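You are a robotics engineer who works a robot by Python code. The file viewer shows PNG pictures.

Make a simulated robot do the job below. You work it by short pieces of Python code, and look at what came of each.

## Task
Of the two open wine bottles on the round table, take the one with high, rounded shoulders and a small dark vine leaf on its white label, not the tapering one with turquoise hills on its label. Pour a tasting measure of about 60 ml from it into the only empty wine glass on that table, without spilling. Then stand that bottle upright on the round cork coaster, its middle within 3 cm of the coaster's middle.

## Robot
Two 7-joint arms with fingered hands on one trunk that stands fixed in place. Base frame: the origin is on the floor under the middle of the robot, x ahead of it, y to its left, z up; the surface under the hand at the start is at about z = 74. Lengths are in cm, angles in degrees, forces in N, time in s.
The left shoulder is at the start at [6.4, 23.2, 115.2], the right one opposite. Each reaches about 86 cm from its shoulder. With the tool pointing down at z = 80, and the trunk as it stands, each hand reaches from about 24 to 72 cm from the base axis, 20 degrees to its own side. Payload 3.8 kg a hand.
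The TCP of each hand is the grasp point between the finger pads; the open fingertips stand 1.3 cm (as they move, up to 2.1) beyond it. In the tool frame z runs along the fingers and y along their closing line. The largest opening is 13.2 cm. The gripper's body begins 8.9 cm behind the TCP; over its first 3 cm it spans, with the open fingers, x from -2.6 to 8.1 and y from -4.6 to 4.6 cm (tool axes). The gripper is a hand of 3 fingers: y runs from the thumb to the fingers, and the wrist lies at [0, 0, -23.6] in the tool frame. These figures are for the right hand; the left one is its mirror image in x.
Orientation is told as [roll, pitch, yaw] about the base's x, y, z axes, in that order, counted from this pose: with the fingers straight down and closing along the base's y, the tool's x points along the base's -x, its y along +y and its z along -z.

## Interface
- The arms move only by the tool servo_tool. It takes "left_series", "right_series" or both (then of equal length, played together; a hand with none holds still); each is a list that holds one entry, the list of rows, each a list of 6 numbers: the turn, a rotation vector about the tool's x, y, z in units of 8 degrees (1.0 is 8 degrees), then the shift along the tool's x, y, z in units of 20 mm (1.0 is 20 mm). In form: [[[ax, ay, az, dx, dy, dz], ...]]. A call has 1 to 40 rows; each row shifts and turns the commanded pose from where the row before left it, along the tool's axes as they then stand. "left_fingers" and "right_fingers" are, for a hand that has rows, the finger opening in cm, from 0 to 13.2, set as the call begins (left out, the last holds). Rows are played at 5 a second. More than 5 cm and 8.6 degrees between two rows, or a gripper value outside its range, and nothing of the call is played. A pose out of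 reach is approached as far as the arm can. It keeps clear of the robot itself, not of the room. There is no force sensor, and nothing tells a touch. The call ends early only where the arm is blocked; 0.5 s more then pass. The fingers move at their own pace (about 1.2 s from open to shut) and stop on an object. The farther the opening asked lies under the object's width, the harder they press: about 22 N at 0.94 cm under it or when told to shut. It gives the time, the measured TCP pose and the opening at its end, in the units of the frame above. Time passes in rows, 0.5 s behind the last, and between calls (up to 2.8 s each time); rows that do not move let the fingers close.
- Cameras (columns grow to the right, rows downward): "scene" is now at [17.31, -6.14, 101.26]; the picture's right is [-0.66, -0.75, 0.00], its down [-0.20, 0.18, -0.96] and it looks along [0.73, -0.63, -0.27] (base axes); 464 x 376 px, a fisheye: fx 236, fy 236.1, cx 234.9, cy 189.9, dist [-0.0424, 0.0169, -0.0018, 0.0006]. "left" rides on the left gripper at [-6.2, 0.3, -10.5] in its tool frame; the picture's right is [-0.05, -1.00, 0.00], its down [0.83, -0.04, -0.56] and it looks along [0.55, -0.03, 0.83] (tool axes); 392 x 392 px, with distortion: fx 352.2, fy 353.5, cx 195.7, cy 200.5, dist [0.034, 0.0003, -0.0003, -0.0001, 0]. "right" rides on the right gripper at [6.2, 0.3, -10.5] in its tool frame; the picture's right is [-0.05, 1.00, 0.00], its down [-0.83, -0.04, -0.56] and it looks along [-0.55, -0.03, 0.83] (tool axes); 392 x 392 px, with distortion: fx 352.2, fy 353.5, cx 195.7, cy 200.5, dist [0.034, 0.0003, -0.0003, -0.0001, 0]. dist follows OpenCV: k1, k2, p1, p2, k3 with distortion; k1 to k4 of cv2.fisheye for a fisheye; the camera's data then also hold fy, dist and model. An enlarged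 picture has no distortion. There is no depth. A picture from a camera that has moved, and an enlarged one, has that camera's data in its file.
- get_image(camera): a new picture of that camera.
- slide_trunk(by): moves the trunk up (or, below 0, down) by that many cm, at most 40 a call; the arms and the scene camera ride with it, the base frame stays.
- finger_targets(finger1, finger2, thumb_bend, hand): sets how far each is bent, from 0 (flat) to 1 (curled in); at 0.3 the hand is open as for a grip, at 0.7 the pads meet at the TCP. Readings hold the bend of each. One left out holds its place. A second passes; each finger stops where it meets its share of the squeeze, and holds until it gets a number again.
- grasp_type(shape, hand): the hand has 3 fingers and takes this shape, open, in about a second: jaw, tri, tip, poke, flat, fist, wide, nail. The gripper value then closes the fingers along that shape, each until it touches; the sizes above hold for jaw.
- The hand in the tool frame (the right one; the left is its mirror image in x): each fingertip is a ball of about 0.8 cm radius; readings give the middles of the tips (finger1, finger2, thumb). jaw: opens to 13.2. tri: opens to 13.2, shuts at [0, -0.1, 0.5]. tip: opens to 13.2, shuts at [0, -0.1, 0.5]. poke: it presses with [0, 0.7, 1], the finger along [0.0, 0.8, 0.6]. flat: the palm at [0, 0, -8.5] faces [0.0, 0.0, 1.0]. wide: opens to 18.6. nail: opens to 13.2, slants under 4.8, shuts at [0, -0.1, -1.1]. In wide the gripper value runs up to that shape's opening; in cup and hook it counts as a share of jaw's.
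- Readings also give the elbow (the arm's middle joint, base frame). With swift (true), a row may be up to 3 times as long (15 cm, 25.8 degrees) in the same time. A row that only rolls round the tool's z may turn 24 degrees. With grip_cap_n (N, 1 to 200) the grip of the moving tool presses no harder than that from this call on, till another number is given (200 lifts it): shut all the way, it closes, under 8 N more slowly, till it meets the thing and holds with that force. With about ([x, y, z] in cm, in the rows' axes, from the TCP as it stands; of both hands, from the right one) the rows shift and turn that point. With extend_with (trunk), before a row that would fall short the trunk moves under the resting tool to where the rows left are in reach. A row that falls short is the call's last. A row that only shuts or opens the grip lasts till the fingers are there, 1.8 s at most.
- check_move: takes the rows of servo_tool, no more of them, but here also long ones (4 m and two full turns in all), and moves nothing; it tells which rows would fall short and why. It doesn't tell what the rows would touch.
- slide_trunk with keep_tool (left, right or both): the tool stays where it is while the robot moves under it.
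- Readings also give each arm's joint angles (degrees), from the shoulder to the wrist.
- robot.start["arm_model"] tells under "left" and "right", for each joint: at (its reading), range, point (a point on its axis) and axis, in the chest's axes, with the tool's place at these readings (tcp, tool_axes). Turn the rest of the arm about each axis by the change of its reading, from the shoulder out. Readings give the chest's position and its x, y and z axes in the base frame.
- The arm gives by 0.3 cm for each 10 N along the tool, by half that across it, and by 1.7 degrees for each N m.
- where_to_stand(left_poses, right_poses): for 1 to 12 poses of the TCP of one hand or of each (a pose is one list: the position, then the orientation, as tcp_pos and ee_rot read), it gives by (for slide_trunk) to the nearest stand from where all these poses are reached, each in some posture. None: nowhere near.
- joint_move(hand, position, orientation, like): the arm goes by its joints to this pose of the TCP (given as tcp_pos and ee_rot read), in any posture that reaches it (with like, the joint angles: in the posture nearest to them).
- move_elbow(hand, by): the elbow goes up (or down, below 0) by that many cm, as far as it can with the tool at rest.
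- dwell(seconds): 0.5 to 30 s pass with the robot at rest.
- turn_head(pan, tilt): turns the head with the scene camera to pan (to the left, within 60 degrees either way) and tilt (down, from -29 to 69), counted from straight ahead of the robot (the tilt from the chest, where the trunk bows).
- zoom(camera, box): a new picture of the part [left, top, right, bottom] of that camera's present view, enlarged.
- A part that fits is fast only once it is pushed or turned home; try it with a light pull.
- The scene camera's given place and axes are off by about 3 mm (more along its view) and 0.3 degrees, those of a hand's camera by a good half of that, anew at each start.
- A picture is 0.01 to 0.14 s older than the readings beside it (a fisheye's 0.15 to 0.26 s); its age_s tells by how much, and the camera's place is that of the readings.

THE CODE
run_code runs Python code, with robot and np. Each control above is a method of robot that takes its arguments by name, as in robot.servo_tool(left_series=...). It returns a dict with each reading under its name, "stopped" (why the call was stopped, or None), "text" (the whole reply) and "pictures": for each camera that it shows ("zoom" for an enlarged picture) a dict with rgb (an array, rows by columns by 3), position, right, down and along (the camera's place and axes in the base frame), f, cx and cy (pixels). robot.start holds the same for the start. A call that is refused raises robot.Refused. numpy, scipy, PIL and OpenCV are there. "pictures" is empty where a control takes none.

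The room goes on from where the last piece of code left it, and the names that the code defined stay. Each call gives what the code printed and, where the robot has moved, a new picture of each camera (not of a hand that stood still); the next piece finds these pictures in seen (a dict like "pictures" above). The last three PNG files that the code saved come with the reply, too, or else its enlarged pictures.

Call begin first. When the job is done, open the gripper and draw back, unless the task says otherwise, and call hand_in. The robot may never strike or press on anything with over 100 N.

Request:
begin()

```text
The code runs in /workdir/runs/start0.
clock: 0.0
left_tcp_pos: [43.38, -7.0, 122.18]
left_ee_rot: [-0.1, 0.0, 0.0]
left_gripper_width: 13.19
left_shape: jaw
left_bend: [0.3, 0.3, 0.3]
left_fingertips: [[-1.21, 7.42, 0.48], [1.21, 7.42, 0.56], [0.02, -7.53, 0.36]]
left_joint angles: [149.1, 28.6, -81.4, 59.9, -53.4, 106.6, -21.2]
left_elbow: [30.7, 18.13, 135.47]
right_tcp_pos: [24.69, -36.39, 119.97]
right_ee_rot: [0.1, 0.0, 0.1]
right_gripper_width: 13.2
right_shape: jaw
right_bend: [0.3, 0.3, 0.3]
right_fingertips: [[1.16, 7.36, 0.47], [-1.22, 7.39, 0.47], [0.05, -7.59, 0.47]]
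right_joint angles: [147.7, 1.2, 73.6, 119.9, 40.4, 107.8, -15.3]
right_elbow: [30.24, -9.33, 132.34]
trunk travel left (down, up): [-42.5, 5.7]
chest position: [2.36, -0.01, 112.74]
chest axes: [[0.9395, -0.0004, -0.3425], [0.0004, 1.0, 0.0], [0.3425, -0.0001, 0.9395]]
head pan, tilt: [-41.0, 15.7]
at 0 s; pictures: scene, right, left
```

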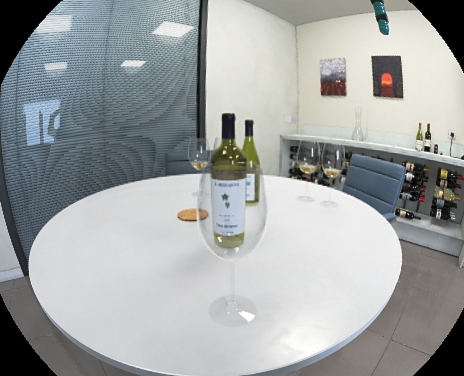

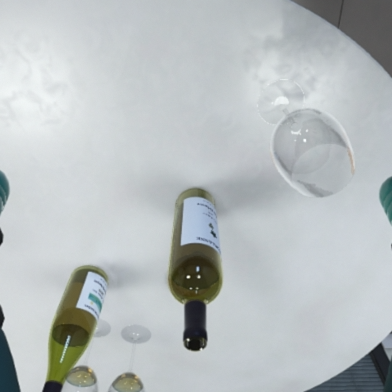

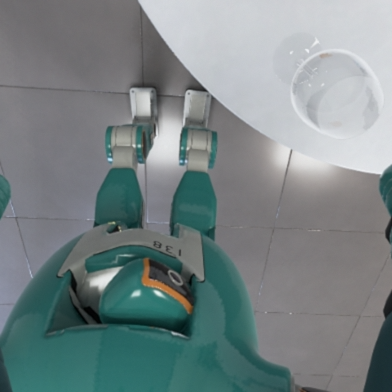

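```python
import json
s=robot.start
for k,v in s.items():
    if k!='pictures': print(k, v)
for c,p in s['pictures'].items():
    print(c,{k:(v if k!='rgb' else v.shape) for k,v in p.items()})
z=robot.zoom(camera='scene',box=[160,100,350,340])
print(z['text'])
print({k:(v if k!='rgb' else v.shape) for k,v in z['pictures']['zoom'].items()})
```

```text
stopped None
text clock: 0.0
left_tcp_pos: [43.38, -7.0, 122.18]
left_ee_rot: [-0.1, 0.0, 0.0]
left_gripper_width: 13.19
left_shape: jaw
left_bend: [0.3, 0.3, 0.3]
left_fingertips: [[-1.21, 7.42, 0.48], [1.21, 7.42, 0.56], [0.02, -7.53, 0.36]]
left_joint angles: [149.1, 28.6, -81.4, 59.9, -53.4, 106.6, -21.2]
left_elbow: [30.7, 18.13, 135.47]
right_tcp_pos: [24.69, -36.39, 119.97]
right_ee_rot: [0.1, 0.0, 0.1]
right_gripper_width: 13.2
right_shape: jaw
right_bend: [0.3, 0.3, 0.3]
right_fingertips: [[1.16, 7.36, 0.47], [-1.22, 7.39, 0.47], [0.05, -7.59, 0.47]]
right_joint angles: [147.7, 1.2, 73.6, 119.9, 40.4, 107.8, -15.3]
right_elbow: [30.24, -9.33, 132.34]
trunk travel left (down, up): [-42.5, 5.7]
chest position: [2.36, -0.01, 112.74]
chest axes: [[0.9395, -0.0004, -0.3425], [0.0004, 1.0, 0.0], [0.3425, -0.0001, 0.9395]]
head pan, tilt: [-41.0, 15.7]
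clock 0.0
left_tcp_pos [43.38, -7.0, 122.18]
left_ee_rot [-0.1, 0.0, 0.0]
left_gripper_width 13.19
left_shape jaw
left_bend [0.3, 0.3, 0.3]
left_fingertips [[-1.21, 7.42, 0.48], [1.21, 7.42, 0.56], [0.02, -7.53, 0.36]]
left_joint angles [149.1, 28.6, -81.4, 59.9, -53.4, 106.6, -21.2]
left_elbow [30.7, 18.13, 135.47]
right_tcp_pos [24.69, -36.39, 119.97]
right_ee_rot [0.1, 0.0, 0.1]
right_gripper_width 13.2
right_shape jaw
right_bend [0.3, 0.3, 0.3]
right_fingertips [[1.16, 7.36, 0.47], [-1.22, 7.39, 0.47], [0.05, -7.59, 0.47]]
right_joint angles [147.7, 1.2, 73.6, 119.9, 40.4, 107.8, -15.3]
right_elbow [30.24, -9.33, 132.34]
trunk travel left (down, up) [-42.5, 5.7]
chest position [2.36, -0.01, 112.74]
chest axes [[0.9395, -0.0004, -0.3425], [0.0004, 1.0, 0.0], [0.3425, -0.0001, 0.9395]]
head pan, tilt [-41.0, 15.7]
arm_model {'left': {'at': [149.14, 28.6, -81.39, 59.86, -53.36, 106.59, -21.22], 'range': [[-66.0, 170.0], [-23.0, 147.0], [-147.0, 147.0], [2.0, 144.0], [-164.0, 164.0], [-115.0, 115.0], [-172.0, 172.0]], 'point': [[2.0, 17.39, 0.0], [3.05, 23.17, 3.62], [7.91, 22.59, 11.96], [19.17, 18.29, 31.27], [22.67, 11.11, 37.24], [27.29, -6.96, 45.08], [29.17, -6.96, 39.91]], 'axis': [[0.0, -0.9553, -0.2955], [-0.8584, -0.1516, 0.49], [-0.5028, 0.0597, -0.8623], [0.8639, 0.0022, -0.5036], [-0.2281, 0.8933, -0.3874], [0.8759, 0.362, 0.3191], [-0.3424, 0.0003, 0.9396]], 'slides': [False, False, False, False, False, False, False], 'tcp': [35.38, -6.97, 22.87], 'tool_axes': [[-0.9396, -0.0001, -0.3424], [0.0, 1.0, -0.0003], [0.3424, -0.0003, -0.9396]]}, 'right': {'at': [147.7, 1.2, 73.56, 119.87, 40.41, 107.76, -15.31], 'range': [[-66.0, 170.0], [-23.0, 147.0], [-147.0, 147.0], [2.0, 144.0], [-164.0, 164.0], [-115.0, 115.0], [-172.0, 172.0]], 'point': [[2.0, -17.39, 0.0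], [3.09, -23.18, 3.6], [8.06, -18.31, 10.32], [19.36, -9.23, 27.86], [17.29, -17.82, 32.48], [10.39, -36.41, 36.54], [12.27, -36.41, 31.37]], 'axis': [[0.0, -0.9553, 0.2955], [0.8453, -0.1579, -0.5104], [0.5136, 0.5033, 0.6949], [0.8524, -0.3919, -0.3462], [-0.3409, -0.9185, 0.2005], [0.9061, -0.2642, 0.3305], [0.3427, 0.0, -0.9395]], 'slides': [False, False, False, False, False, False, False], 'tcp': [18.49, -36.41, 14.34], 'tool_axes': [[-0.9395, 0.0001, -0.3427], [0.0001, 1.0, 0.0], [0.3427, 0.0, -0.9395]]}}
scene {'position': array([ 17.31,  -6.14, 101.26]), 'right': array([-0.657 , -0.7539,  0.    ]), 'down': array([-0.204 ,  0.1777, -0.9627]), 'along': array([ 0.7258, -0.6325, -0.2706]), 'f': 236.0, 'cx': 234.9, 'cy': 189.9, 'fy': 236.1, 'dist': array([-0.0424,  0.0169, -0.0018,  0.0006]), 'model': 'fisheye', 'age_s': 0.185, 'rgb': (376, 464, 3)}
right {'position': array([ 18.48, -36.16, 130.46]), 'right': array([ 5.210e-02,  9.986e-01, -4.000e-04]), 'down': array([ 0.831 , -0.0431,  0.5546]), 'along': array([ 0.5539, -0.0292, -0.8321]), 'f': 352.2, 'cx': 195.7, 'cy': 200.5, 'fy': 353.5, 'dist': array([ 0.034 ,  0.0003, -0.0003, -0.0001,  0.    ]), 'model': 'radial', 'age_s': 0.043, 'rgb': (392, 392, 3)}
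left {'position': array([ 49.58,  -6.67, 132.77]), 'right': array([ 5.100e-02, -9.987e-01,  8.000e-04]), 'down': array([-0.8303, -0.042 ,  0.5557]), 'along': array([-0.5549, -0.029 , -0.8314]), 'f': 352.2, 'cx': 195.7, 'cy': 200.5, 'fy': 353.5, 'dist': array([ 0.034 ,  0.0003, -0.0003, -0.0001,  0.    ]), 'model': 'radial', 'age_s': 0.037, 'rgb': (392, 392, 3)}
1.52 times; it has an f, cx and cy of its own
{'position': array([ 17.31,  -6.14, 101.26]), 'right': array([-0.657 , -0.7539,  0.    ]), 'down': array([-0.204 ,  0.1777, -0.9627]), 'along': array([ 0.7258, -0.6325, -0.2706]), 'f': 358.4, 'cx': 185.9, 'cy': 159.8, 'age_s': 0.185, 'rgb': (464, 464, 3)}
at 0 s; pictures: 002_zoom.png
```

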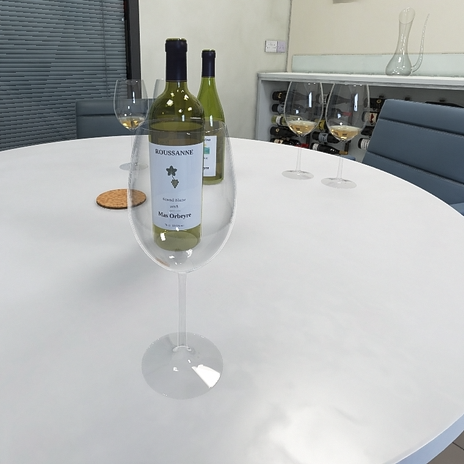

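```python
import cv2
from PIL import Image, ImageDraw
from scipy.spatial.transform import Rotation as Rot
np.set_printoptions(precision=3,suppress=True,linewidth=150)
def Kof(p): return np.array([[p['f'],0,p['cx']],[0,p.get('fy',p['f']),p['cy']],[0,0,1.]])
def Rof(p): return np.array([p['right'],p['down'],p['along']],float)
def ray(p,u,v):
    K=Kof(p); pt=np.array([[[u,v]]],float)
    m=p.get('model')
    if m=='fisheye': x,y=cv2.fisheye.undistortPoints(pt,K,np.array(p['dist'],float))[0,0]
    elif m=='radial': x,y=cv2.undistortPoints(pt,K,np.array(p['dist'],float))[0,0]
    else: x,y=(u-p['cx'])/p['f'],(v-p['cy'])/p['f']
    d=Rof(p).T@np.array([x,y,1.]); return np.array(p['position'],float),d/np.linalg.norm(d)
def proj(p,P):
    P=np.atleast_2d(np.array(P,float)); Q=(P-p['position'])@Rof(p).T
    K=Kof(p); m=p.get('model')
    if m=='fisheye': uv=cv2.fisheye.projectPoints(Q[None],np.zeros(3),np.zeros(3),K,np.array(p['dist'],float))[0][0]
    elif m=='radial': uv=cv2.projectPoints(Q,np.zeros(3),np.zeros(3),K,np.array(p['dist'],float))[0][:,0]
    else: uv=np.c_[Q[:,0]/Q[:,2]*p['f']+p['cx'],Q[:,1]/Q[:,2]*p['f']+p['cy']]
    return uv
def onz(p,u,v,z):
    o,d=ray(p,u,v); return o+d*(z-o[2])/d[2]
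def tri(rays):
    A=np.zeros((3,3));b=np.zeros(3)
    for o,d in rays:
        M=np.eye(3)-np.outer(d,d);A+=M;b+=M@o
    P=np.linalg.solve(A,b)
    return P,[float(np.linalg.norm(np.cross(P-o,d))) for o,d in rays]
def zoom(c,box):
    return robot.zoom(camera=c,box=[int(round(b)) for b in box])['pictures']['zoom']
def save(p,name,s=2,grid=0,pts=None,lines=None):
    im=Image.fromarray(np.array(p['rgb']).astype(np.uint8)); im=im.resize((int(im.width*s),int(im.height*s)),Image.LANCZOS)
    d=ImageDraw.Draw(im)
    if grid:
        for x in range(0,p['rgb'].shape[1],grid):
            d.line([((x+.5)*s,0),((x+.5)*s,8)],fill=(255,0,0)); d.text(((x+.5)*s+2,8),str(x),fill=(255,0,0))
        for y in range(0,p['rgb'].shape[0],grid):
            d.line([(0,(y+.5)*s),(8,(y+.5)*s)],fill=(255,0,0)); d.text((10,(y+.5)*s-5),str(y),fill=(255,0,0))
    if pts is not None:
        for u,v in proj(p,pts):
            u=(u+.5)*s;v=(v+.5)*s
            d.ellipse([u-1,v-1,u+1,v+1],fill=(255,0,0))
    im.save(name)
S0=robot.start['pictures']
zs0=z['pictures']['zoom']
zA=zoom('scene',[170,105,290,255]); save(zA,'a.png',2,50)
zB=zoom('right',[240,60,380,200]); save(zB,'b.png',2,50)
zC=zoom('right',[100,175,290,365]); save(zC,'c.png',2,50)
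zD=zoom('left',[260,20,390,150])
print(onz(S0['scene'],232,311,74),onz(S0['right'],281,101,74),onz(S0['left'],300,58,74))
print(tri([ray(S0['scene'],232,311),ray(S0['right'],281,101),ray(S0['left'],300,58)]))
print('top',tri([ray(S0['scene'],228,114),ray(S0['right'],195,343)]))
print('coaster',onz(S0['scene'],193,214,74))
```

```text
[ 37.881 -23.465  74.   ] [ 37.559 -23.377  74.   ] [ 37.967 -23.716  74.   ]
(array([ 37.807, -23.512,  73.989]), [0.08724912063668583, 0.27725554021669396, 0.258432364946217])
top (array([ 56.826, -38.395, 103.896]), [0.219632954864249, 0.21963295486425213])
coaster [ 77.884 -41.32   74.   ]
at 0 s; pictures: a.png, b.png, c.png
```

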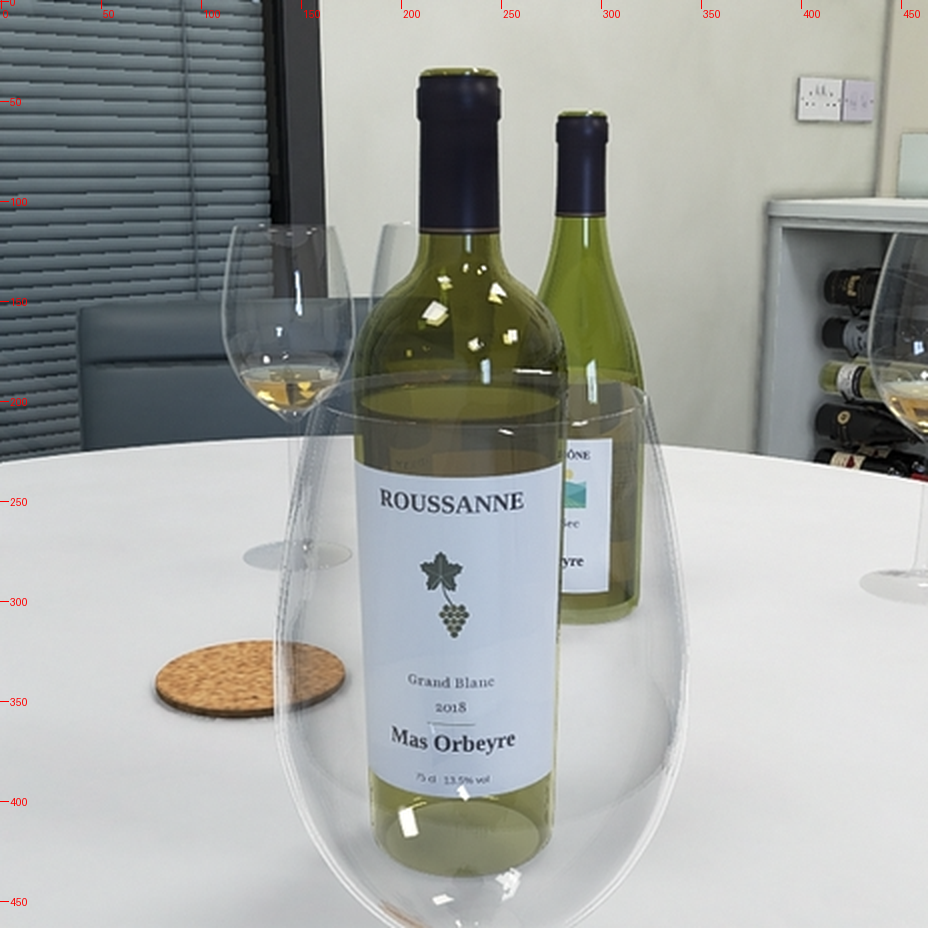

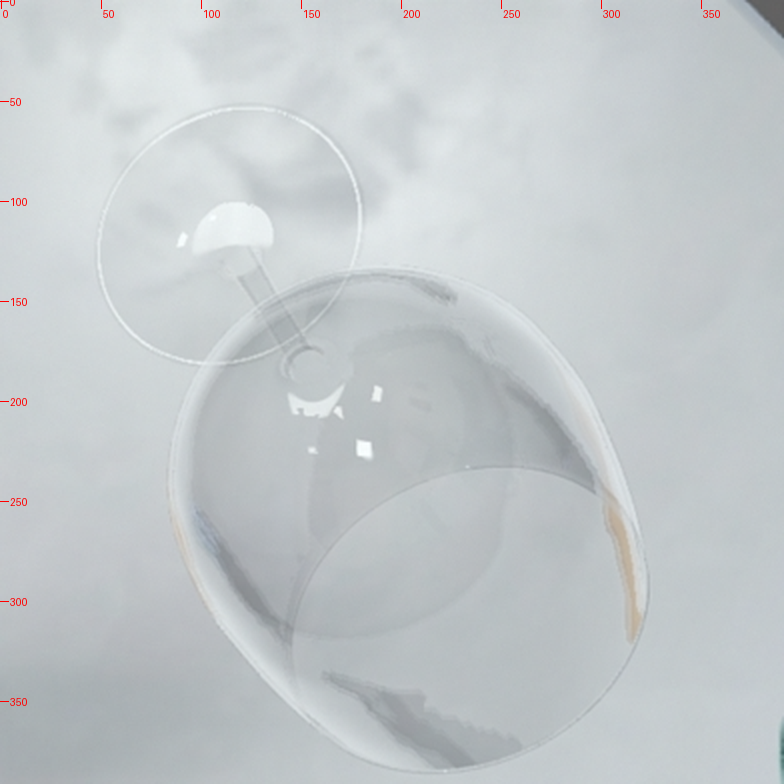

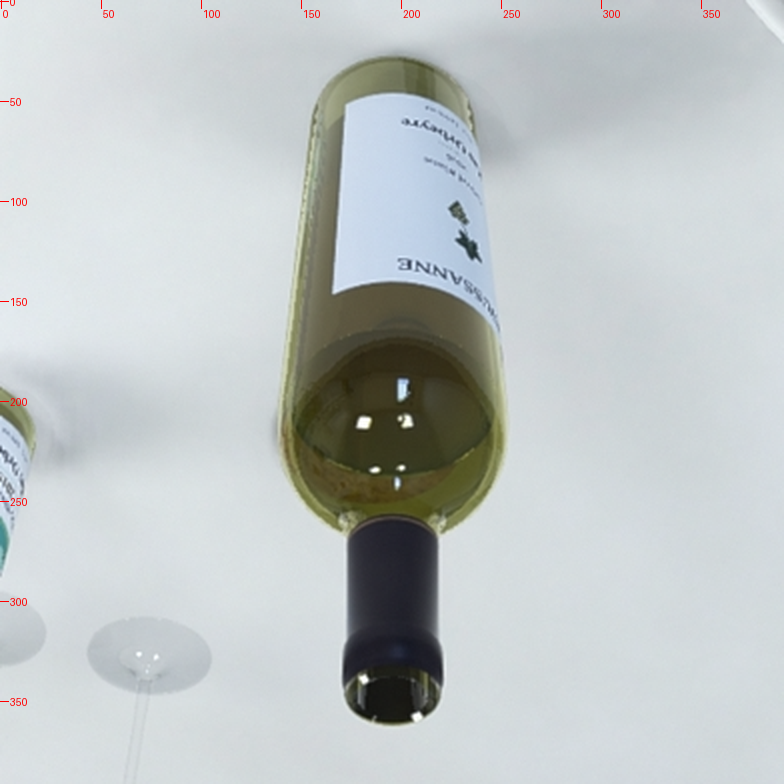

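```python
zG=zoom('scene',[150,155,330,335]); save(zG,'a.png',2,50)
zG2=zoom('scene',[180,155,290,265]); save(zG2,'b.png',2,50)
save(zD,'c.png',2,50)
print('bottle2 top',tri([ray(S0['scene'],249,120),ray(S0['right'],50,391)]))
print('bottle2 base',onz(S0['right'],90,277,74),onz(S0['scene'],250,203,74))
for uv in [(136,334),(99,328)]: print(onz(S0['right'],*uv,74))
for uv in [(306,198),(328,203),(199,193)]: print(onz(S0['scene'],*uv,74))
```

```text
bottle2 top (array([ 70.824, -59.895, 102.478]), [1.0531580502052016, 1.053158050205208])
bottle2 base [ 75.329 -62.85   74.   ] [ 73.847 -62.566  74.   ]
[ 96.079 -55.505  74.   ]
[ 93.145 -64.419  74.   ]
[ 63.232 -83.184  74.   ]
[ 53.772 -84.27   74.   ]
[ 96.576 -55.633  74.   ]
at 0 s; pictures: a.png, b.png, c.png
```

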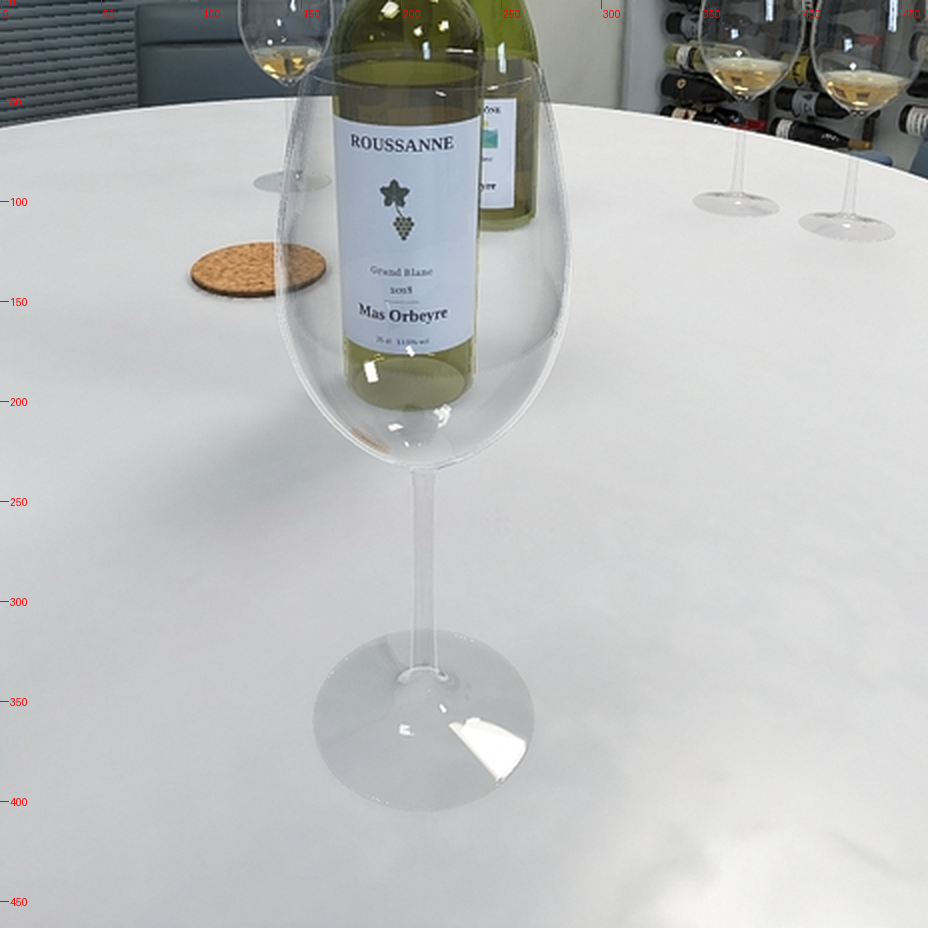

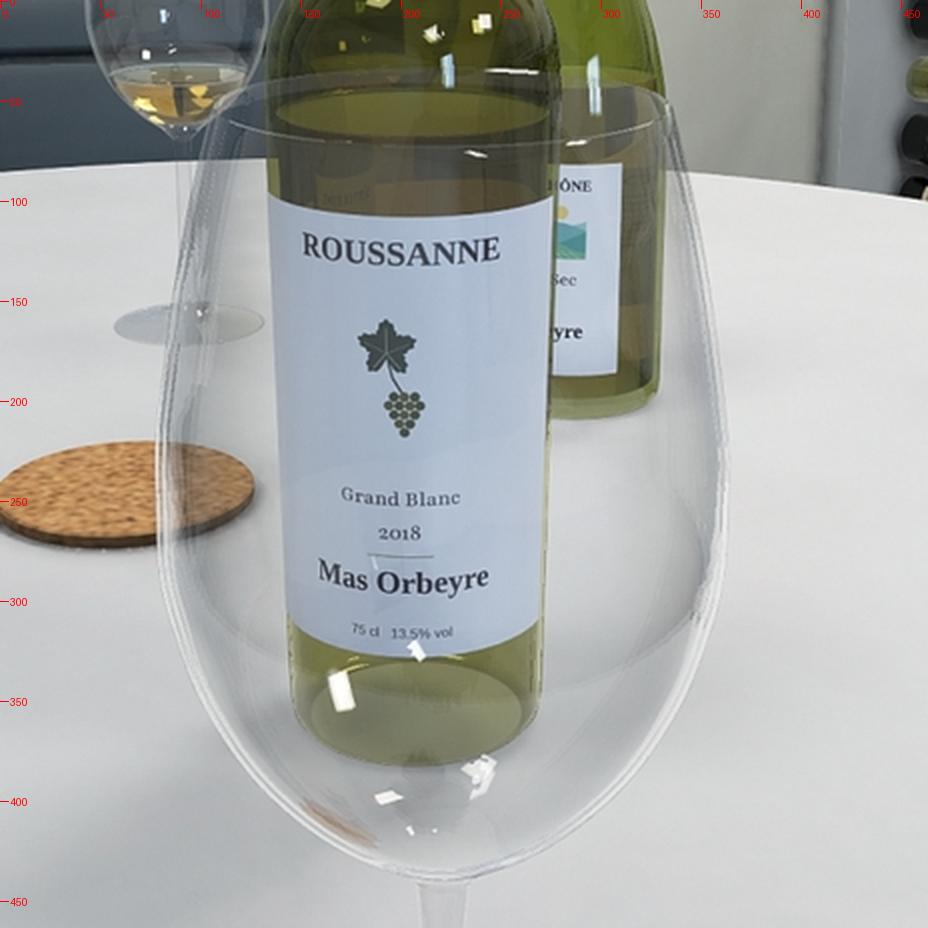

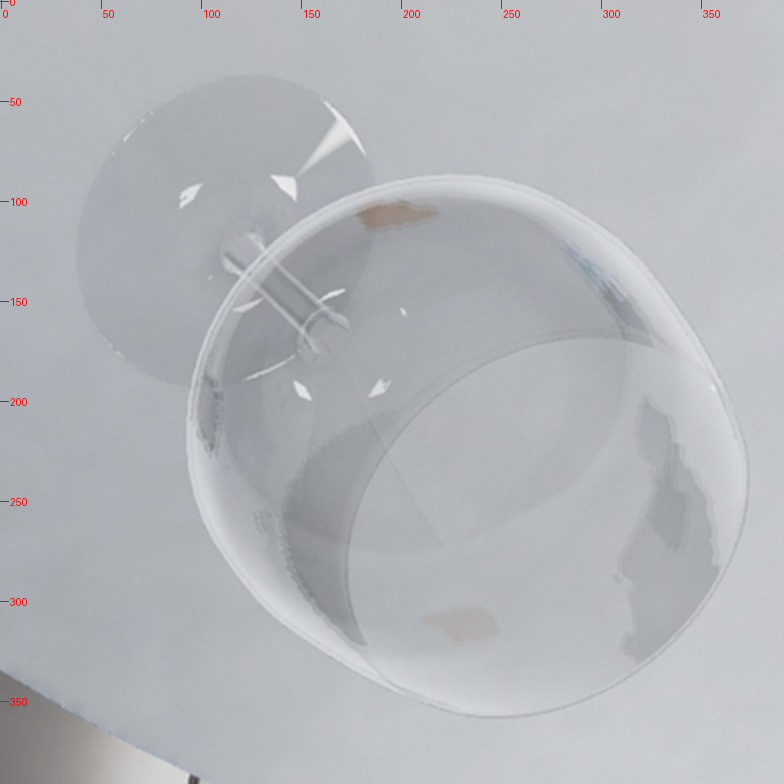

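```python
from scipy.optimize import least_squares
def h(pts,s=2): return [((u+.5)/s-.5,(v+.5)/s-.5) for u,v in pts]
def circ(c,r,n=360):
    a=np.linspace(0,2*np.pi,n); return np.c_[c[0]+r*np.cos(a),c[1]+r*np.sin(a),np.full(n,c[2])]
def fitcirc(obs,x0):
    def res(x):
        out=[]
        for p,pts in obs:
            uv=proj(p,circ(x[:3],x[3],1500))
            for q in pts:
                out.append(np.min(np.linalg.norm(uv-np.array(q),axis=1))*np.linalg.norm(x[:3]-p['position'])/p['f'])
        return np.array(out)
    r=least_squares(res,x0,diff_step=1e-4); return r.x,np.sqrt(np.mean(r.fun**2))
rim=fitcirc([(zB,h([(500,466),(595,490),(648,585),(600,700),(520,750),(440,771),(292,630),(330,545),(400,490)])),
 (zD,h([(590,336),(500,355),(400,436),(346,560),(365,645),(500,717),(640,662),(748,480),(720,572)])),
 (zG2,h([(440,147),(300,138),(600,132),(668,104),(500,72),(620,85),(222,110)]))],[37.8,-23.5,97.5,3.4])
print('rim',rim)
foot=fitcirc([(zB,h([(245,104),(98,250),(362,215),(210,364),(150,140),(320,130)])),
 (zD,h([(245,74),(77,255),(150,110),(340,110),(120,355)])),
 (zG,h([(313,720),(535,718),(425,810),(400,630)]))],[37.8,-23.5,74.2,4])
print('foot',foot)
def prof(p,pts,c):
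    out=[]
    for u,v in pts:
        o,d=ray(p,u,v); t=((np.array(c[:2])-o[:2])@d[:2])/(d[:2]@d[:2]); P=o+t*d
        w=P[:2]-c[:2]; out.append((P[2],np.linalg.norm(w)*np.sign(w@np.array(p['right'][:2]))))
    return np.array(out)
G=rim[0][:2]
print(prof(zG2,h([(218,110),(190,220),(163,350),(155,450),(160,560),(190,670),(240,760),(320,836),(415,878),(468,880),(560,835),(645,750),(700,650),(725,550),(730,440),(720,330),(700,210),(670,104)]),G))
B=np.array([56.8,-38.4])
print(prof(zA,h([(420,70),(497,70),(416,95),(501,95),(419,130),(499,130),(419,232),(499,232),(412,265),(508,265),(385,295),(536,295),(362,330),(560,330),(354,380),(567,380),(356,460),(565,460),(369,770),(554,770),(372,835),(552,835)]),B))
top=fitcirc([(zC,h([(343,692),(442,694),(393,725),(393,667)])),(zA,h([(420,72),(497,72),(458,68)]))],[56.8,-38.4,104,1.4]);print(top)
```

```text
rim (array([ 37.806, -23.361,  96.678,   3.345]), np.float64(0.09014625522196104))
foot (array([ 37.794, -23.43 ,  74.315,   3.82 ]), np.float64(0.12093177187183897))
[[96.515 -3.033]
 [94.934 -3.49 ]
 [93.015 -3.957]
 [91.482 -4.14 ]
 [89.719 -4.143]
 [87.834 -3.767]
 [86.175 -3.053]
 [84.669 -1.823]
 [83.803 -0.299]
 [83.762  0.564]
 [84.664  2.047]
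 [86.328  3.364]
 [88.16   4.161]
 [89.862  4.478]
 [91.623  4.485]
 [93.305  4.276]
 [95.079  3.925]
 [96.599  3.45 ]]
[[103.931  -1.087]
 [103.934   1.648]
 [103.085  -1.243]
 [103.088   1.791]
 [101.888  -1.154]
 [101.889   1.72 ]
 [ 98.305  -1.209]
 [ 98.302   1.722]
 [ 97.118  -1.485]
 [ 97.112   2.055]
 [ 96.035  -2.5  ]
 [ 96.023   3.095]
 [ 94.761  -3.38 ]
 [ 94.742   3.999]
 [ 92.9    -3.727]
 [ 92.873   4.286]
 [ 89.833  -3.738]
 [ 89.794   4.253]
 [ 76.923  -3.57 ]
 [ 76.837   3.983]
 [ 73.989  -3.52 ]
 [ 73.894   3.934]]
(array([ 57.024, -38.367, 103.98 ,   1.555]), np.float64(0.16200221123337413))
at 0 s; pictures: none, as the robot has not moved
```

```python
AM=robot.start['arm_model']
R0=np.diag([-1.,1,-1])
def e2R(e): return Rot.from_euler('xyz',e,degrees=True).as_matrix()@R0
def R2e(R):
    import warnings
    with warnings.catch_warnings():
        warnings.simplefilter('ignore'); return Rot.from_matrix(R@R0).as_euler('xyz',degrees=True)
last=robot.start
def chest(r=None):
    r=r or last
    return np.array(r['chest position']),np.array(r['chest axes']).T
def fk(hand,q,ch=None):
    m=AM[hand]; cp,cR=ch or chest()
    R=np.eye(3);t=np.zeros(3);pts=[]
    for i in range(7):
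        a=np.array(m['axis'][i]);a=a/np.linalg.norm(a);p=np.array(m['point'][i])
        pts.append(R@p+t)
        Ri=Rot.from_rotvec(a*np.radians(q[i]-m['at'][i])).as_matrix()
        t=R@(p-Ri@p)+t; R=R@Ri
    P=R@np.array(m['tcp'])+t; RR=R@np.array(m['tool_axes']).T
    return cp+cR@P,cR@RR,cp+np.array(pts)@cR.T
def ik(hand,P,R,q0,ch=None,w=0.002,elz=None):
    rg=np.array(AM[hand]['range'])
    def res(q):
        p,r,pts=fk(hand,q,ch)
        o=[p-P,20*Rot.from_matrix(r@R.T).as_rotvec(),w*(q-q0)]
        if elz is not None: o.append([0.05*(pts[3][2]-elz)])
        return np.concatenate(o)
    r=least_squares(res,np.clip(q0,rg[:,0]+1,rg[:,1]-1),bounds=(rg[:,0],rg[:,1]))
    return r.x,np.linalg.norm(r.fun[:6])
def Rside(yaw,roll=0,pitch=0,up=True):
    # tool z horizontal toward yaw (pitch down +), tool x up (or down); roll about tool z
    Z=np.array([1.,0,0]);X=np.array([0,0,1.]) if up else np.array([0,0,-1.]);Y=np.cross(Z,X)
    return Rot.from_euler('z',yaw,degrees=True).as_matrix()@Rot.from_euler('y',pitch,degrees=True).as_matrix()@np.c_[X,Y,Z]@Rot.from_euler('z',roll,degrees=True).as_matrix()
print(fk('right',robot.start['right_joint angles']))
rng=np.random.default_rng(0)
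rg=np.array(AM['right']['range'])
for up in (True,False):
  for yaw in (0,20):
    R=Rside(yaw,up=up);P=np.array([57,-38.4,86])+R[:,2]*2
    sol=[]
    for k in range(14):
        q,e=ik('right',P,R,rng.uniform(rg[:,0],rg[:,1]),w=1e-4,elz=100)
        if e<0.1 and not any(np.abs(q-s).max()<8 for s in sol): sol.append(q)
    print(up,yaw)
    for q in sol: print('  ',q.round(0),fk('right',q)[2][3].round(1))
```

```text
(array([ 24.629, -36.402, 119.856]), array([[-1.   ,  0.001,  0.   ],
       [ 0.001,  1.   ,  0.002],
       [-0.   ,  0.002, -1.   ]]), array([[  4.232, -17.401, 112.055],
       [  6.487, -23.192, 115.064],
       [ 13.46 , -18.324, 119.675],
       [ 30.088,  -9.251, 132.282],
       [ 29.723, -17.845, 137.325],
       [ 24.625, -36.438, 143.487],
       [ 24.62 , -36.43 , 137.986]]))
True 0
   [ 29.  72. -43. 106. 123.  46.  36.] [ 13.5 -53.2 100. ]
   [  51.  -19.   74.  107. -127.   62. -172.] [ 19.6 -13.   85. ]
   [ 14.  42.  -4. 105. -42. -17. 172.] [  6.3 -45.2  87.3]
   [  15.   26.    9.  105. -164.   12.  -80.] [  5.6 -38.3  82.8]
   [  29.   72.  -43.  106.  -57.  -46. -144.] [ 13.5 -53.2 100. ]
True 20
   [  52.   -6.   77.   96. -122.   84. -172.] [ 22.3 -19.6  84.6]
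   [  92.    5.  133.   96.   16. -112.  -28.] [ 36.1 -19.4 100. ]
   [ 15.  50.  -3.  95. 164. -12. -26.] [  7.3 -48.5  90.6]
   [ 23.  72. -32.  95.  73.  26.  83.] [ 11.4 -53.7 100. ]
   [  15.   41.    7.   95.  -57.   18. -172.] [  6.8 -45.2  87.3]
   [  23.   72.  -32.   95. -107.  -26.  -97.] [ 11.4 -53.7 100. ]
False 0
   [  15.   26.    9.  105. -164.   12.  100.] [  5.6 -38.3  82.8]
   [ 29.  72. -43. 106. -57. -46.  36.] [ 13.5 -53.2 100. ]
   [ 95.  -9. 134. 106.  32. -92. 155.] [ 34. -12. 100.]
   [ 14.  42.  -4. 105. 138.  17. 172.] [  6.3 -45.2  87.3]
   [  29.   72.  -43.  106.  123.   46. -144.] [ 13.5 -53.2 100. ]
False 20
   [ 15.  50.  -3.  95. 164. -12. 154.] [  7.3 -48.5  90.6]
   [  23.   72.  -32.   95. -107.  -26.   83.] [ 11.4 -53.7 100. ]
   [ 23.  72. -32.  95.  73.  26. -97.] [ 11.4 -53.7 100. ]
   [  92.    5.  133.   96. -164.  112.  -28.] [ 36.1 -19.4 100. ]
   [  15.   41.    7.   95.  123.  -18. -172.] [  6.8 -45.1  87.3]
at 0 s; pictures: none, as the robot has not moved
```

```python
lv=fitcirc([(zC,h([(293,420),(493,420),(393,337),(393,473),(330,455),(460,457)])),(zG2,h([(275,107),(548,107),(410,90),(410,137)]))],[57,-38.4,92,3.5]);print('level',lv)
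B=np.array([57.0,-38.35]); G=np.array([37.8,-23.4])
q=np.array([29,72,-43,106,123,46,36.])
for yaw in (-10,0,15,30,45):
    for tilt in (0,80):
        R=Rside(yaw,-tilt)
        if tilt==0: P=np.r_[B,85.5]+R[:,2]*2
        else: P=np.r_[G,100.5]-R[:,0]*18.5+R[:,2]*2
        for elz in (95,105):
            qq,e=ik('right',P,R,q,w=3e-4,elz=elz)
            pts=fk('right',qq)[2]
            print(yaw,tilt,P.round(1),qq.round(0),round(e,2),'el',pts[3].round(0),'wr',pts[5].round(0))
R=Rside(0);P=np.array([50,-52,120.])
qt,e=ik('right',P,R,q,w=3e-4,elz=108);print(qt,e)
q0=np.array(robot.start['right_joint angles'])
for t in np.linspace(0,1,11):
    p,r,pts=fk('right',q0+(qt-q0)*t);print(p.round(0),pts[3].round(0),pts[5].round(0))
```

```text
level (array([ 56.916, -38.356,  92.123,   3.74 ]), np.float64(0.19172755170385752))
-10 0 [ 59.  -38.7  85.5] [ 26.  62. -34. 107. 130.  51.  20.] 0.0 el [ 12. -51.  95.] wr [ 36. -35.  86.]
-10 0 [ 59.  -38.7  85.5] [ 57.  76. -81. 108. 136.  71.  41.] 0.0 el [ 21. -52. 105.] wr [ 36. -35.  86.]
-10 80 [ 36.6 -41.7  97.3] [-66. 107.  20. 144. 120.  87. -32.] 0.75 el [  7. -55. 120.] wr [ 13. -38.  96.]
-10 80 [ 36.6 -41.7  97.3] [-66. 107.  20. 144. 120.  87. -32.] 0.75 el [  7. -55. 120.] wr [ 14. -38.  96.]
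0 0 [ 59.  -38.4  85.5] [ 20.  62. -26. 104. 121.  35.  27.] 0.0 el [ 10. -51.  95.] wr [ 35. -38.  86.]
0 0 [ 59.  -38.4  85.5] [ 49.  79. -71. 106. 125.  58.  47.] 0.0 el [ 18. -53. 105.] wr [ 35. -38.  86.]
0 80 [ 39.8 -41.6  97.3] [ 104.  122. -147.  142.  107.   66.  -26.] 0.01 el [  3. -55. 121.] wr [ 16. -42.  97.]
0 80 [ 39.8 -41.6  97.3] [ 104.  122. -147.  142.  107.   66.  -25.] 0.01 el [  3. -55. 121.] wr [ 16. -42.  97.]
15 0 [ 58.9 -37.8  85.5] [ 17.  61. -18.  97.  77.  16.  70.] 0.0 el [  9. -52.  95.] wr [ 36. -44.  86.]
15 0 [ 58.9 -37.8  85.5] [ 40.  81. -61.  98.  99.  43.  69.] 0.0 el [ 16. -54. 105.] wr [ 36. -44.  86.]
15 80 [ 44.4 -40.5  97.3] [ 114.  121. -147.  129.   92.   50.   -7.] 0.04 el [  4. -55. 120.] wr [ 22. -47.  97.]
15 80 [ 44.4 -40.5  97.3] [ 114.  121. -147.  129.   92.   50.   -7.] 0.03 el [  4. -55. 120.] wr [ 22. -47.  97.]
30 0 [ 58.7 -37.4  85.5] [ 19.  61. -14.  86.   6.  25. 141.] 0.0 el [ 10. -51.  95.] wr [ 38. -49.  86.]
30 0 [ 58.7 -37.4  85.5] [ 41.  80. -60.  87.  64.  41. 102.] 0.0 el [ 16. -54. 105.] wr [ 38. -49.  86.]
30 80 [ 48.6 -38.2  97.3] [ -5.  54.  22. 115. -48.  24. 118.] 0.0 el [ -2. -51.  95.] wr [ 28. -50.  97.]
30 80 [ 48.6 -38.2  97.3] [-14.  74.  14. 115.  25.  19.  54.] 0.0 el [ -0. -56. 105.] wr [ 28. -50.  97.]
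45 0 [ 58.4 -36.9  85.5] [ 27.  60. -15.  71. -13.  48. 158.] 0.0 el [ 14. -51.  95.] wr [ 42. -54.  86.]
45 0 [ 58.4 -36.9  85.5] [ 51.  78. -70.  73.  41.  55. 126.] 0.0 el [ 19. -53. 105.] wr [ 42. -54.  86.]
45 80 [ 52.1 -34.9  97.3] [  9.  58.  14. 102. -40.  40. 111.] 0.0 el [  6. -52.  95.] wr [ 35. -52.  97.]
45 80 [ 52.1 -34.9  97.3] [  6.  79.  -2. 102.   7.  33.  75.] 0.0 el [  7. -56. 105.] wr [ 35. -52.  97.]
[113.198 137.056 -96.68  122.459 164.      8.689  28.912] 0.10145021128049785
[ 25. -36. 120.] [ 30.  -9. 132.] [ 25. -36. 143.]
[ 20. -47. 124.] [ 32. -16. 134.] [ 17. -39. 146.]
[ 10. -54. 132.] [ 33. -23. 134.] [ 10. -37. 148.]
[ -1. -53. 141.] [ 32. -30. 133.] [  7. -33. 149.]
[ -9. -44. 152.] [ 30. -37. 132.] [  8. -28. 150.]
[ -6. -31. 162.] [ 27. -43. 131.] [ 13. -25. 150.]
[  7. -21. 167.] [ 23. -48. 129.] [ 20. -24. 147.]
[ 27. -19. 165.] [ 17. -51. 127.] [ 27. -28. 143.]
[ 44. -26. 154.] [ 11. -54. 125.] [ 31. -35. 137.]
[ 52. -39. 138.] [  4. -54. 123.] [ 31. -44. 129.]
[ 50. -52. 120.] [ -3. -53. 121.] [ 26. -52. 120.]
at 0 s; pictures: none, as the robot has not moved
```

```python
R=Rside(0);P=np.array([52,-56,120.])
for elz in (100,105,110,115):
    qt,e=ik('right',P,R,np.array([50,80,-60,100,100,43,60.]),w=3e-4,elz=elz);print(elz,qt.round(0),e,fk('right',qt)[2][3])
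R=Rside(0,pitch=0);P=np.array([56,-48,120.])
for elz in (100,105,110,115,120):
    qt,e=ik('right',P,R,np.array([50,80,-60,100,100,43,60.]),w=3e-4,elz=elz);print(elz,qt.round(0),e,fk('right',qt)[2][3])
print(R2e(R))
```

```text
100 [ 123.  134. -104.  112.  164.    2.   26.] 0.13535240369717233 [ -1.484 -54.194 119.607]
105 [ 122.  134. -104.  112.  164.    2.   26.] 0.101474610855981 [ -1.483 -54.178 119.701]
110 [ 122.  134. -104.  112.  164.    2.   26.] 0.06757767716742051 [ -1.483 -54.162 119.794]
115 [ 121.  134. -103.  112.  164.    2.   26.] 0.03366174681010644 [ -1.482 -54.146 119.888]
100 [ 96. 125. -82. 121. 164.  20.  34.] 0.23186844499849138 [  3.36  -53.931 124.242]
105 [ 95. 125. -81. 121. 164.  20.  35.] 0.18544781122958512 [  3.375 -53.867 124.419]
110 [ 94. 125. -79. 121. 164.  20.  35.] 0.13913324320066206 [  3.39  -53.803 124.596]
115 [ 92. 125. -78. 121. 164.  20.  36.] 0.09294416764046874 [  3.405 -53.737 124.772]
120 [ 91. 125. -77. 121. 164.  20.  36.] 0.046896574766950756 [  3.422 -53.67  124.948]
[180.  90.   0.]
at 0 s; pictures: none, as the robot has not moved
```

```python
for P,yaw,pitch in [([45,-62,112],-30,0),([45,-62,112],-30,-20),([45,-60,110],-20,-20),([45,-58,105],-10,-15),([45,-58,100],0,0),([42,-56,112],0,40),([45,-50,112],20,30),([45,-50,115],30,0),([45,-45,115],45,0),([40,-45,115],60,0)]:
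    R=Rside(yaw,pitch=pitch);P=np.array(P,float)
    for elz in (105,120):
        best=None
        for qs in ([50,80,-60,100,100,43,60.],[50,80,-60,100,0,43,120.],[120,80,-60,100,60,43,90.]):
            qt,e=ik('right',P,R,np.array(qs),w=3e-4,elz=elz)
            if e<0.05 and qt[5]>0: best=qt;break
        if best is not None: print(P,yaw,pitch,elz,best.round(0),fk('right',best)[2][3].round(0))
        else: print(P,yaw,pitch,elz,None)
```

```text
[ 45. -62. 112.] -30 0 105 None
[ 45. -62. 112.] -30 0 120 [ 110.  137. -110.  129.  164.   45.   27.] [ -4. -53. 121.]
[ 45. -62. 112.] -30 -20 105 [-21.  69.  33. 121. 136.  47.  21.] [ -4. -55. 105.]
[ 45. -62. 112.] -30 -20 120 [-62.  93.  49. 119. 136.  69.  48.] [  1. -56. 120.]
[ 45. -60. 110.] -20 -20 105 [-25.  67.  33. 119. 122.  38.  37.] [ -6. -54. 105.]
[ 45. -60. 110.] -20 -20 120 [-63.  93.  46. 117. 124.  66.  60.] [  0. -56. 120.]
[ 45. -58. 105.] -10 -15 105 [-27.  66.  30. 116. 103.  29.  58.] [ -7. -54. 105.]
[ 45. -58. 105.] -10 -15 120 [ 113.  127. -141.  117.  105.   62.   74.] [  1. -55. 120.]
[ 45. -58. 100.] 0 0 105 [ 140.  147. -146.  110.   63.   21.  103.] [ -6. -53. 111.]
[ 45. -58. 100.] 0 0 120 [ 112.  130. -138.  111.   88.   42.   92.] [ -1. -54. 120.]
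[ 42. -56. 112.] 0 40 105 None
[ 42. -56. 112.] 0 40 120 None
[ 45. -50. 112.] 20 30 105 None
[ 45. -50. 112.] 20 30 120 None
[ 45. -50. 115.] 30 0 105 None
[ 45. -50. 115.] 30 0 120 [ 116.  137. -110.  106.   21.   42.  164.] [ -4. -53. 120.]
[ 45. -45. 115.] 45 0 105 None
[ 45. -45. 115.] 45 0 120 [ 119.  131. -113.  101.   17.   54.  167.] [ -0. -54. 120.]
[ 40. -45. 115.] 60 0 105 None
[ 40. -45. 115.] 60 0 120 [ 120.  129. -115.   93.   14.   76.  169.] [  1. -55. 120.]
at 0 s; pictures: none, as the robot has not moved
```

```python
OBS={'glass':(G,4.4,96.8),'bottle':(B,4,104),'b2':(np.array([74,-62.]),4.2,104),'g3':(np.array([53.8,-84.3]),4.4,97),'g4':(np.array([63.2,-83.2]),4.4,97)}
def clear(hand,q,ch=None,skip=()):
    p,r,pts=fk(hand,q,ch)
    seg=[(pts[1],pts[3],6.5),(pts[3],pts[5],6),(pts[5],p-r[:,2]*9,5.5)]
    S=[(a+(b-a)*t,rad) for a,b,rad in seg for t in np.linspace(0,1,8)]
    sx=1 if hand=='right' else -1
    S+=[(p+r@np.array(v),2.5) for v in [(0,7,0),(0,-7,0),(0,7,-5),(0,-7,-5),(sx*6.2,0,-11)]]
    out={}
    for n,(c,rad,top) in OBS.items():
        if n in skip: continue
        out[n]=round(min(np.hypot(max(np.linalg.norm(s[:2]-c)-rad,0),max(s[2]-top,0))-rr for s,rr in S),1)
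    out['table']=round(min(s[2]-rr-74 for s,rr in S),1)
    return out
def path(hand,qa,qb,n=11):
    for t in np.linspace(0,1,n):
        q=np.array(qa)+(np.array(qb)-np.array(qa))*t
        p,r,pts=fk(hand,q);print(p.round(0),'el',pts[3].round(0),'wr',pts[5].round(0),{k:float(v) for k,v in clear(hand,q).items()})
Ra=Rside(-20,pitch=-20);Pa=np.array([45,-60,112.])
qa,e=ik('right',Pa,Ra,np.array([-25,67,33,119,122,38,37.]),w=3e-4,elz=105);print(qa,e)
path('right',q0,qa)
print()
qm=np.array([100,65,-30,110,90,90,10.])
path('right',q0,qm,6);path('right',qm,qa,8)
```

```text
[-24.894  67.009  36.544 120.5   127.482  35.27   32.24 ] 9.393442945137281e-06
[ 25. -36. 120.] el [ 30.  -9. 132.] wr [ 25. -36. 143.] {'glass': 22.7, 'bottle': 30.3, 'b2': 48.6, 'g3': 48.7, 'g4': 53.4, 'table': 34.6}
[ 24. -44. 116.] el [ 36. -14. 125.] wr [ 28. -40. 139.] {'glass': 19.6, 'bottle': 26.5, 'b2': 46.5, 'g3': 43.3, 'g4': 48.9, 'table': 34.0}
[ 21. -52. 114.] el [ 39. -20. 117.] wr [ 30. -43. 134.] {'glass': 13.0, 'bottle': 18.3, 'b2': 44.2, 'g3': 41.7, 'g4': 47.8, 'table': 33.5}
[ 17. -58. 115.] el [ 39. -27. 108.] wr [ 30. -46. 130.] {'glass': 4.7, 'bottle': 11.6, 'b2': 39.0, 'g3': 40.5, 'g4': 46.2, 'table': 27.5}
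[ 14. -63. 119.] el [ 35. -33. 100.] wr [ 30. -48. 126.] {'glass': 0.2, 'bottle': 12.1, 'b2': 37.2, 'g3': 40.4, 'g4': 44.8, 'table': 19.9}
[ 13. -66. 125.] el [ 29. -39.  95.] wr [ 30. -49. 123.] {'glass': 7.1, 'bottle': 17.7, 'b2': 38.1, 'g3': 38.1, 'g4': 42.7, 'table': 14.2}
[ 16. -66. 131.] el [ 21. -44.  92.] wr [ 29. -50. 120.] {'glass': 15.1, 'bottle': 22.8, 'b2': 38.8, 'g3': 36.9, 'g4': 42.0, 'table': 11.2}
[ 23. -65. 134.] el [ 13. -48.  92.] wr [ 29. -51. 116.] {'glass': 21.3, 'bottle': 23.5, 'b2': 38.0, 'g3': 35.9, 'g4': 40.9, 'table': 11.0}
[ 33. -64. 133.] el [  5. -51.  94.] wr [ 28. -51. 113.] {'glass': 23.6, 'bottle': 23.0, 'b2': 37.7, 'g3': 34.4, 'g4': 39.5, 'table': 13.6}
[ 41. -62. 125.] el [ -2. -53.  99.] wr [ 27. -52. 108.] {'glass': 22.7, 'bottle': 22.9, 'b2': 31.5, 'g3': 29.6, 'g4': 34.0, 'table': 18.4}
[ 45. -60. 112.] el [ -6. -54. 105.] wr [ 24. -52. 104.] {'glass': 22.6, 'bottle': 13.5, 'b2': 22.6, 'g3': 19.8, 'g4': 24.2, 'table': 23.9}

[ 25. -36. 120.] el [ 30.  -9. 132.] wr [ 25. -36. 143.] {'glass': 22.7, 'bottle': 30.3, 'b2': 48.6, 'g3': 48.7, 'g4': 53.4, 'table': 34.6}
[ 21. -45. 125.] el [ 34. -16. 131.] wr [ 19. -37. 147.] {'glass': 22.6, 'bottle': 32.1, 'b2': 51.8, 'g3': 50.8, 'g4': 56.4, 'table': 34.3}
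[ 15. -49. 133.] el [ 36. -24. 128.] wr [ 18. -33. 150.] {'glass': 20.7, 'bottle': 25.6, 'b2': 48.6, 'g3': 54.1, 'g4': 59.1, 'table': 34.0}
[ 12. -47. 143.] el [ 37. -31. 125.] wr [ 22. -27. 150.] {'glass': 18.9, 'bottle': 20.6, 'b2': 42.5, 'g3': 52.3, 'g4': 54.5, 'table': 33.7}
[ 16. -40. 152.] el [ 35. -37. 121.] wr [ 30. -22. 146.] {'glass': 17.9, 'bottle': 18.1, 'b2': 38.6, 'g3': 45.5, 'g4': 48.3, 'table': 33.3}
[ 28. -32. 154.] el [ 32. -44. 118.] wr [ 40. -21. 137.] {'glass': 18.5, 'bottle': 19.3, 'b2': 37.5, 'g3': 40.4, 'g4': 44.2, 'table': 33.0}
[ 28. -32. 154.] el [ 32. -44. 118.] wr [ 40. -21. 137.] {'glass': 18.5, 'bottle': 19.3, 'b2': 37.5, 'g3': 40.4, 'g4': 44.2, 'table': 33.0}
[ 37. -36. 150.] el [ 30. -46. 111.] wr [ 43. -26. 130.] {'glass': 16.5, 'bottle': 17.2, 'b2': 36.7, 'g3': 36.5, 'g4': 41.1, 'table': 30.9}
[ 43. -40. 144.] el [ 26. -49. 106.] wr [ 43. -31. 123.] {'glass': 15.3, 'bottle': 14.1, 'b2': 35.9, 'g3': 35.1, 'g4': 40.6, 'table': 25.2}
[ 47. -45. 138.] el [ 21. -51. 102.] wr [ 42. -36. 116.] {'glass': 13.9, 'bottle': 10.4, 'b2': 32.7, 'g3': 36.4, 'g4': 41.8, 'table': 21.1}
[ 49. -50. 130.] el [ 14. -53.  99.] wr [ 39. -41. 111.] {'glass': 13.4, 'bottle': 9.6, 'b2': 28.5, 'g3': 36.2, 'g4': 38.4, 'table': 18.8}
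[ 49. -54. 123.] el [  7. -54.  99.] wr [ 35. -46. 107.] {'glass': 14.7, 'bottle': 12.6, 'b2': 25.4, 'g3': 29.5, 'g4': 32.3, 'table': 18.7}
[ 48. -57. 117.] el [  0. -54. 101.] wr [ 29. -49. 104.] {'glass': 18.2, 'bottle': 13.0, 'b2': 23.2, 'g3': 24.0, 'g4': 27.0, 'table': 20.6}
[ 45. -60. 112.] el [ -6. -54. 105.] wr [ 24. -52. 104.] {'glass': 22.6, 'bottle': 13.5, 'b2': 22.6, 'g3': 19.8, 'g4': 24.2, 'table': 23.9}
at 0 s; pictures: none, as the robot has not moved
```

```python
N=5
def pres(x):
    Q=np.vstack([q0,x.reshape(N-1,7),qa]);o=[]
    o+=list((np.diff(Q,axis=0)*0.1).ravel())
    for i in range(1,N):
        p,r,pts=fk('right',Q[i]);t=i/N
        ref=np.array([24.7,-36.4,120])*(1-t)+Pa*t+np.array([0,-12,6])*np.sin(np.pi*t)
        o+=list((p-ref)*0.35)
        d=np.linalg.norm(pts[3]-np.r_[G,96.7]);o.append(max(0,28-d)*2)
    return np.array(o)
x0=np.array([q0+(qm-q0)*0.5,qm,qm+(qa-qm)*.33,qm+(qa-qm)*.66]).ravel()
r=least_squares(pres,x0,bounds=(np.tile(rg[:,0]+3,N-1),np.tile(rg[:,1]-3,N-1)))
WQ=np.vstack([q0,r.x.reshape(N-1,7),qa]);print(WQ.round(0))
for i in range(N): path('right',WQ[i],WQ[i+1],3)
```

```text
[[148.   1.  74. 120.  40. 108. -15.]
 [125.  11.  54. 116.  62.  98.  -6.]
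 [ 37.  34.  28. 113.  79.  75.   4.]
 [ 16.  44.  27. 116.  95.  61.  13.]
 [ -5.  55.  31. 119. 111.  48.  23.]
 [-25.  67.  37. 121. 127.  35.  32.]]
[ 25. -36. 120.] el [ 30.  -9. 132.] wr [ 25. -36. 143.] {'glass': 22.7, 'bottle': 30.3, 'b2': 48.6, 'g3': 48.7, 'g4': 53.4, 'table': 34.6}
[ 26. -43. 121.] el [ 34. -13. 128.] wr [ 26. -37. 143.] {'glass': 21.8, 'bottle': 27.2, 'b2': 47.6, 'g3': 45.5, 'g4': 50.5, 'table': 34.2}
[ 27. -49. 123.] el [ 37. -16. 123.] wr [ 27. -36. 143.] {'glass': 18.3, 'bottle': 25.7, 'b2': 44.6, 'g3': 45.3, 'g4': 50.4, 'table': 33.9}
[ 27. -49. 123.] el [ 37. -16. 123.] wr [ 27. -36. 143.] {'glass': 18.3, 'bottle': 25.7, 'b2': 44.6, 'g3': 45.3, 'g4': 50.4, 'table': 33.9}
[ 24. -58. 124.] el [ 36. -29. 101.] wr [ 38. -39. 129.] {'glass': -2.0, 'bottle': 11.9, 'b2': 37.4, 'g3': 39.7, 'g4': 45.6, 'table': 20.5}
[ 30. -60. 123.] el [ 19. -41.  88.] wr [ 39. -43. 109.] {'glass': 10.2, 'bottle': 9.2, 'b2': 29.5, 'g3': 33.0, 'g4': 37.1, 'table': 7.1}
[ 30. -60. 123.] el [ 19. -41.  88.] wr [ 39. -43. 109.] {'glass': 10.2, 'bottle': 9.2, 'b2': 29.5, 'g3': 33.0, 'g4': 37.1, 'table': 7.1}
[ 33. -61. 123.] el [ 13. -44.  88.] wr [ 37. -46. 106.] {'glass': 13.2, 'bottle': 11.8, 'b2': 30.7, 'g3': 30.5, 'g4': 35.0, 'table': 7.1}
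[ 37. -62. 121.] el [  7. -47.  89.] wr [ 34. -47. 103.] {'glass': 15.0, 'bottle': 15.2, 'b2': 30.5, 'g3': 28.1, 'g4': 32.7, 'table': 8.5}
[ 37. -62. 121.] el [  7. -47.  89.] wr [ 34. -47. 103.] {'glass': 15.0, 'bottle': 15.2, 'b2': 30.5, 'g3': 28.1, 'g4': 32.7, 'table': 8.5}
[ 39. -63. 120.] el [  2. -50.  92.] wr [ 30. -49. 102.] {'glass': 17.4, 'bottle': 18.9, 'b2': 28.8, 'g3': 26.6, 'g4': 31.4, 'table': 11.3}
[ 41. -63. 117.] el [ -2. -52.  96.] wr [ 27. -51. 102.] {'glass': 19.5, 'bottle': 18.2, 'b2': 26.0, 'g3': 25.1, 'g4': 30.2, 'table': 15.1}
[ 41. -63. 117.] el [ -2. -52.  96.] wr [ 27. -51. 102.] {'glass': 19.5, 'bottle': 18.2, 'b2': 26.0, 'g3': 25.1, 'g4': 30.2, 'table': 15.1}
[ 43. -62. 115.] el [ -4. -53. 100.] wr [ 25. -52. 103.] {'glass': 21.4, 'bottle': 16.5, 'b2': 24.1, 'g3': 22.5, 'g4': 27.3, 'table': 19.7}
[ 45. -60. 112.] el [ -6. -54. 105.] wr [ 24. -52. 104.] {'glass': 22.6, 'bottle': 13.5, 'b2': 22.6, 'g3': 19.8, 'g4': 24.2, 'table': 23.9}
at 0 s; pictures: none, as the robot has not moved
```

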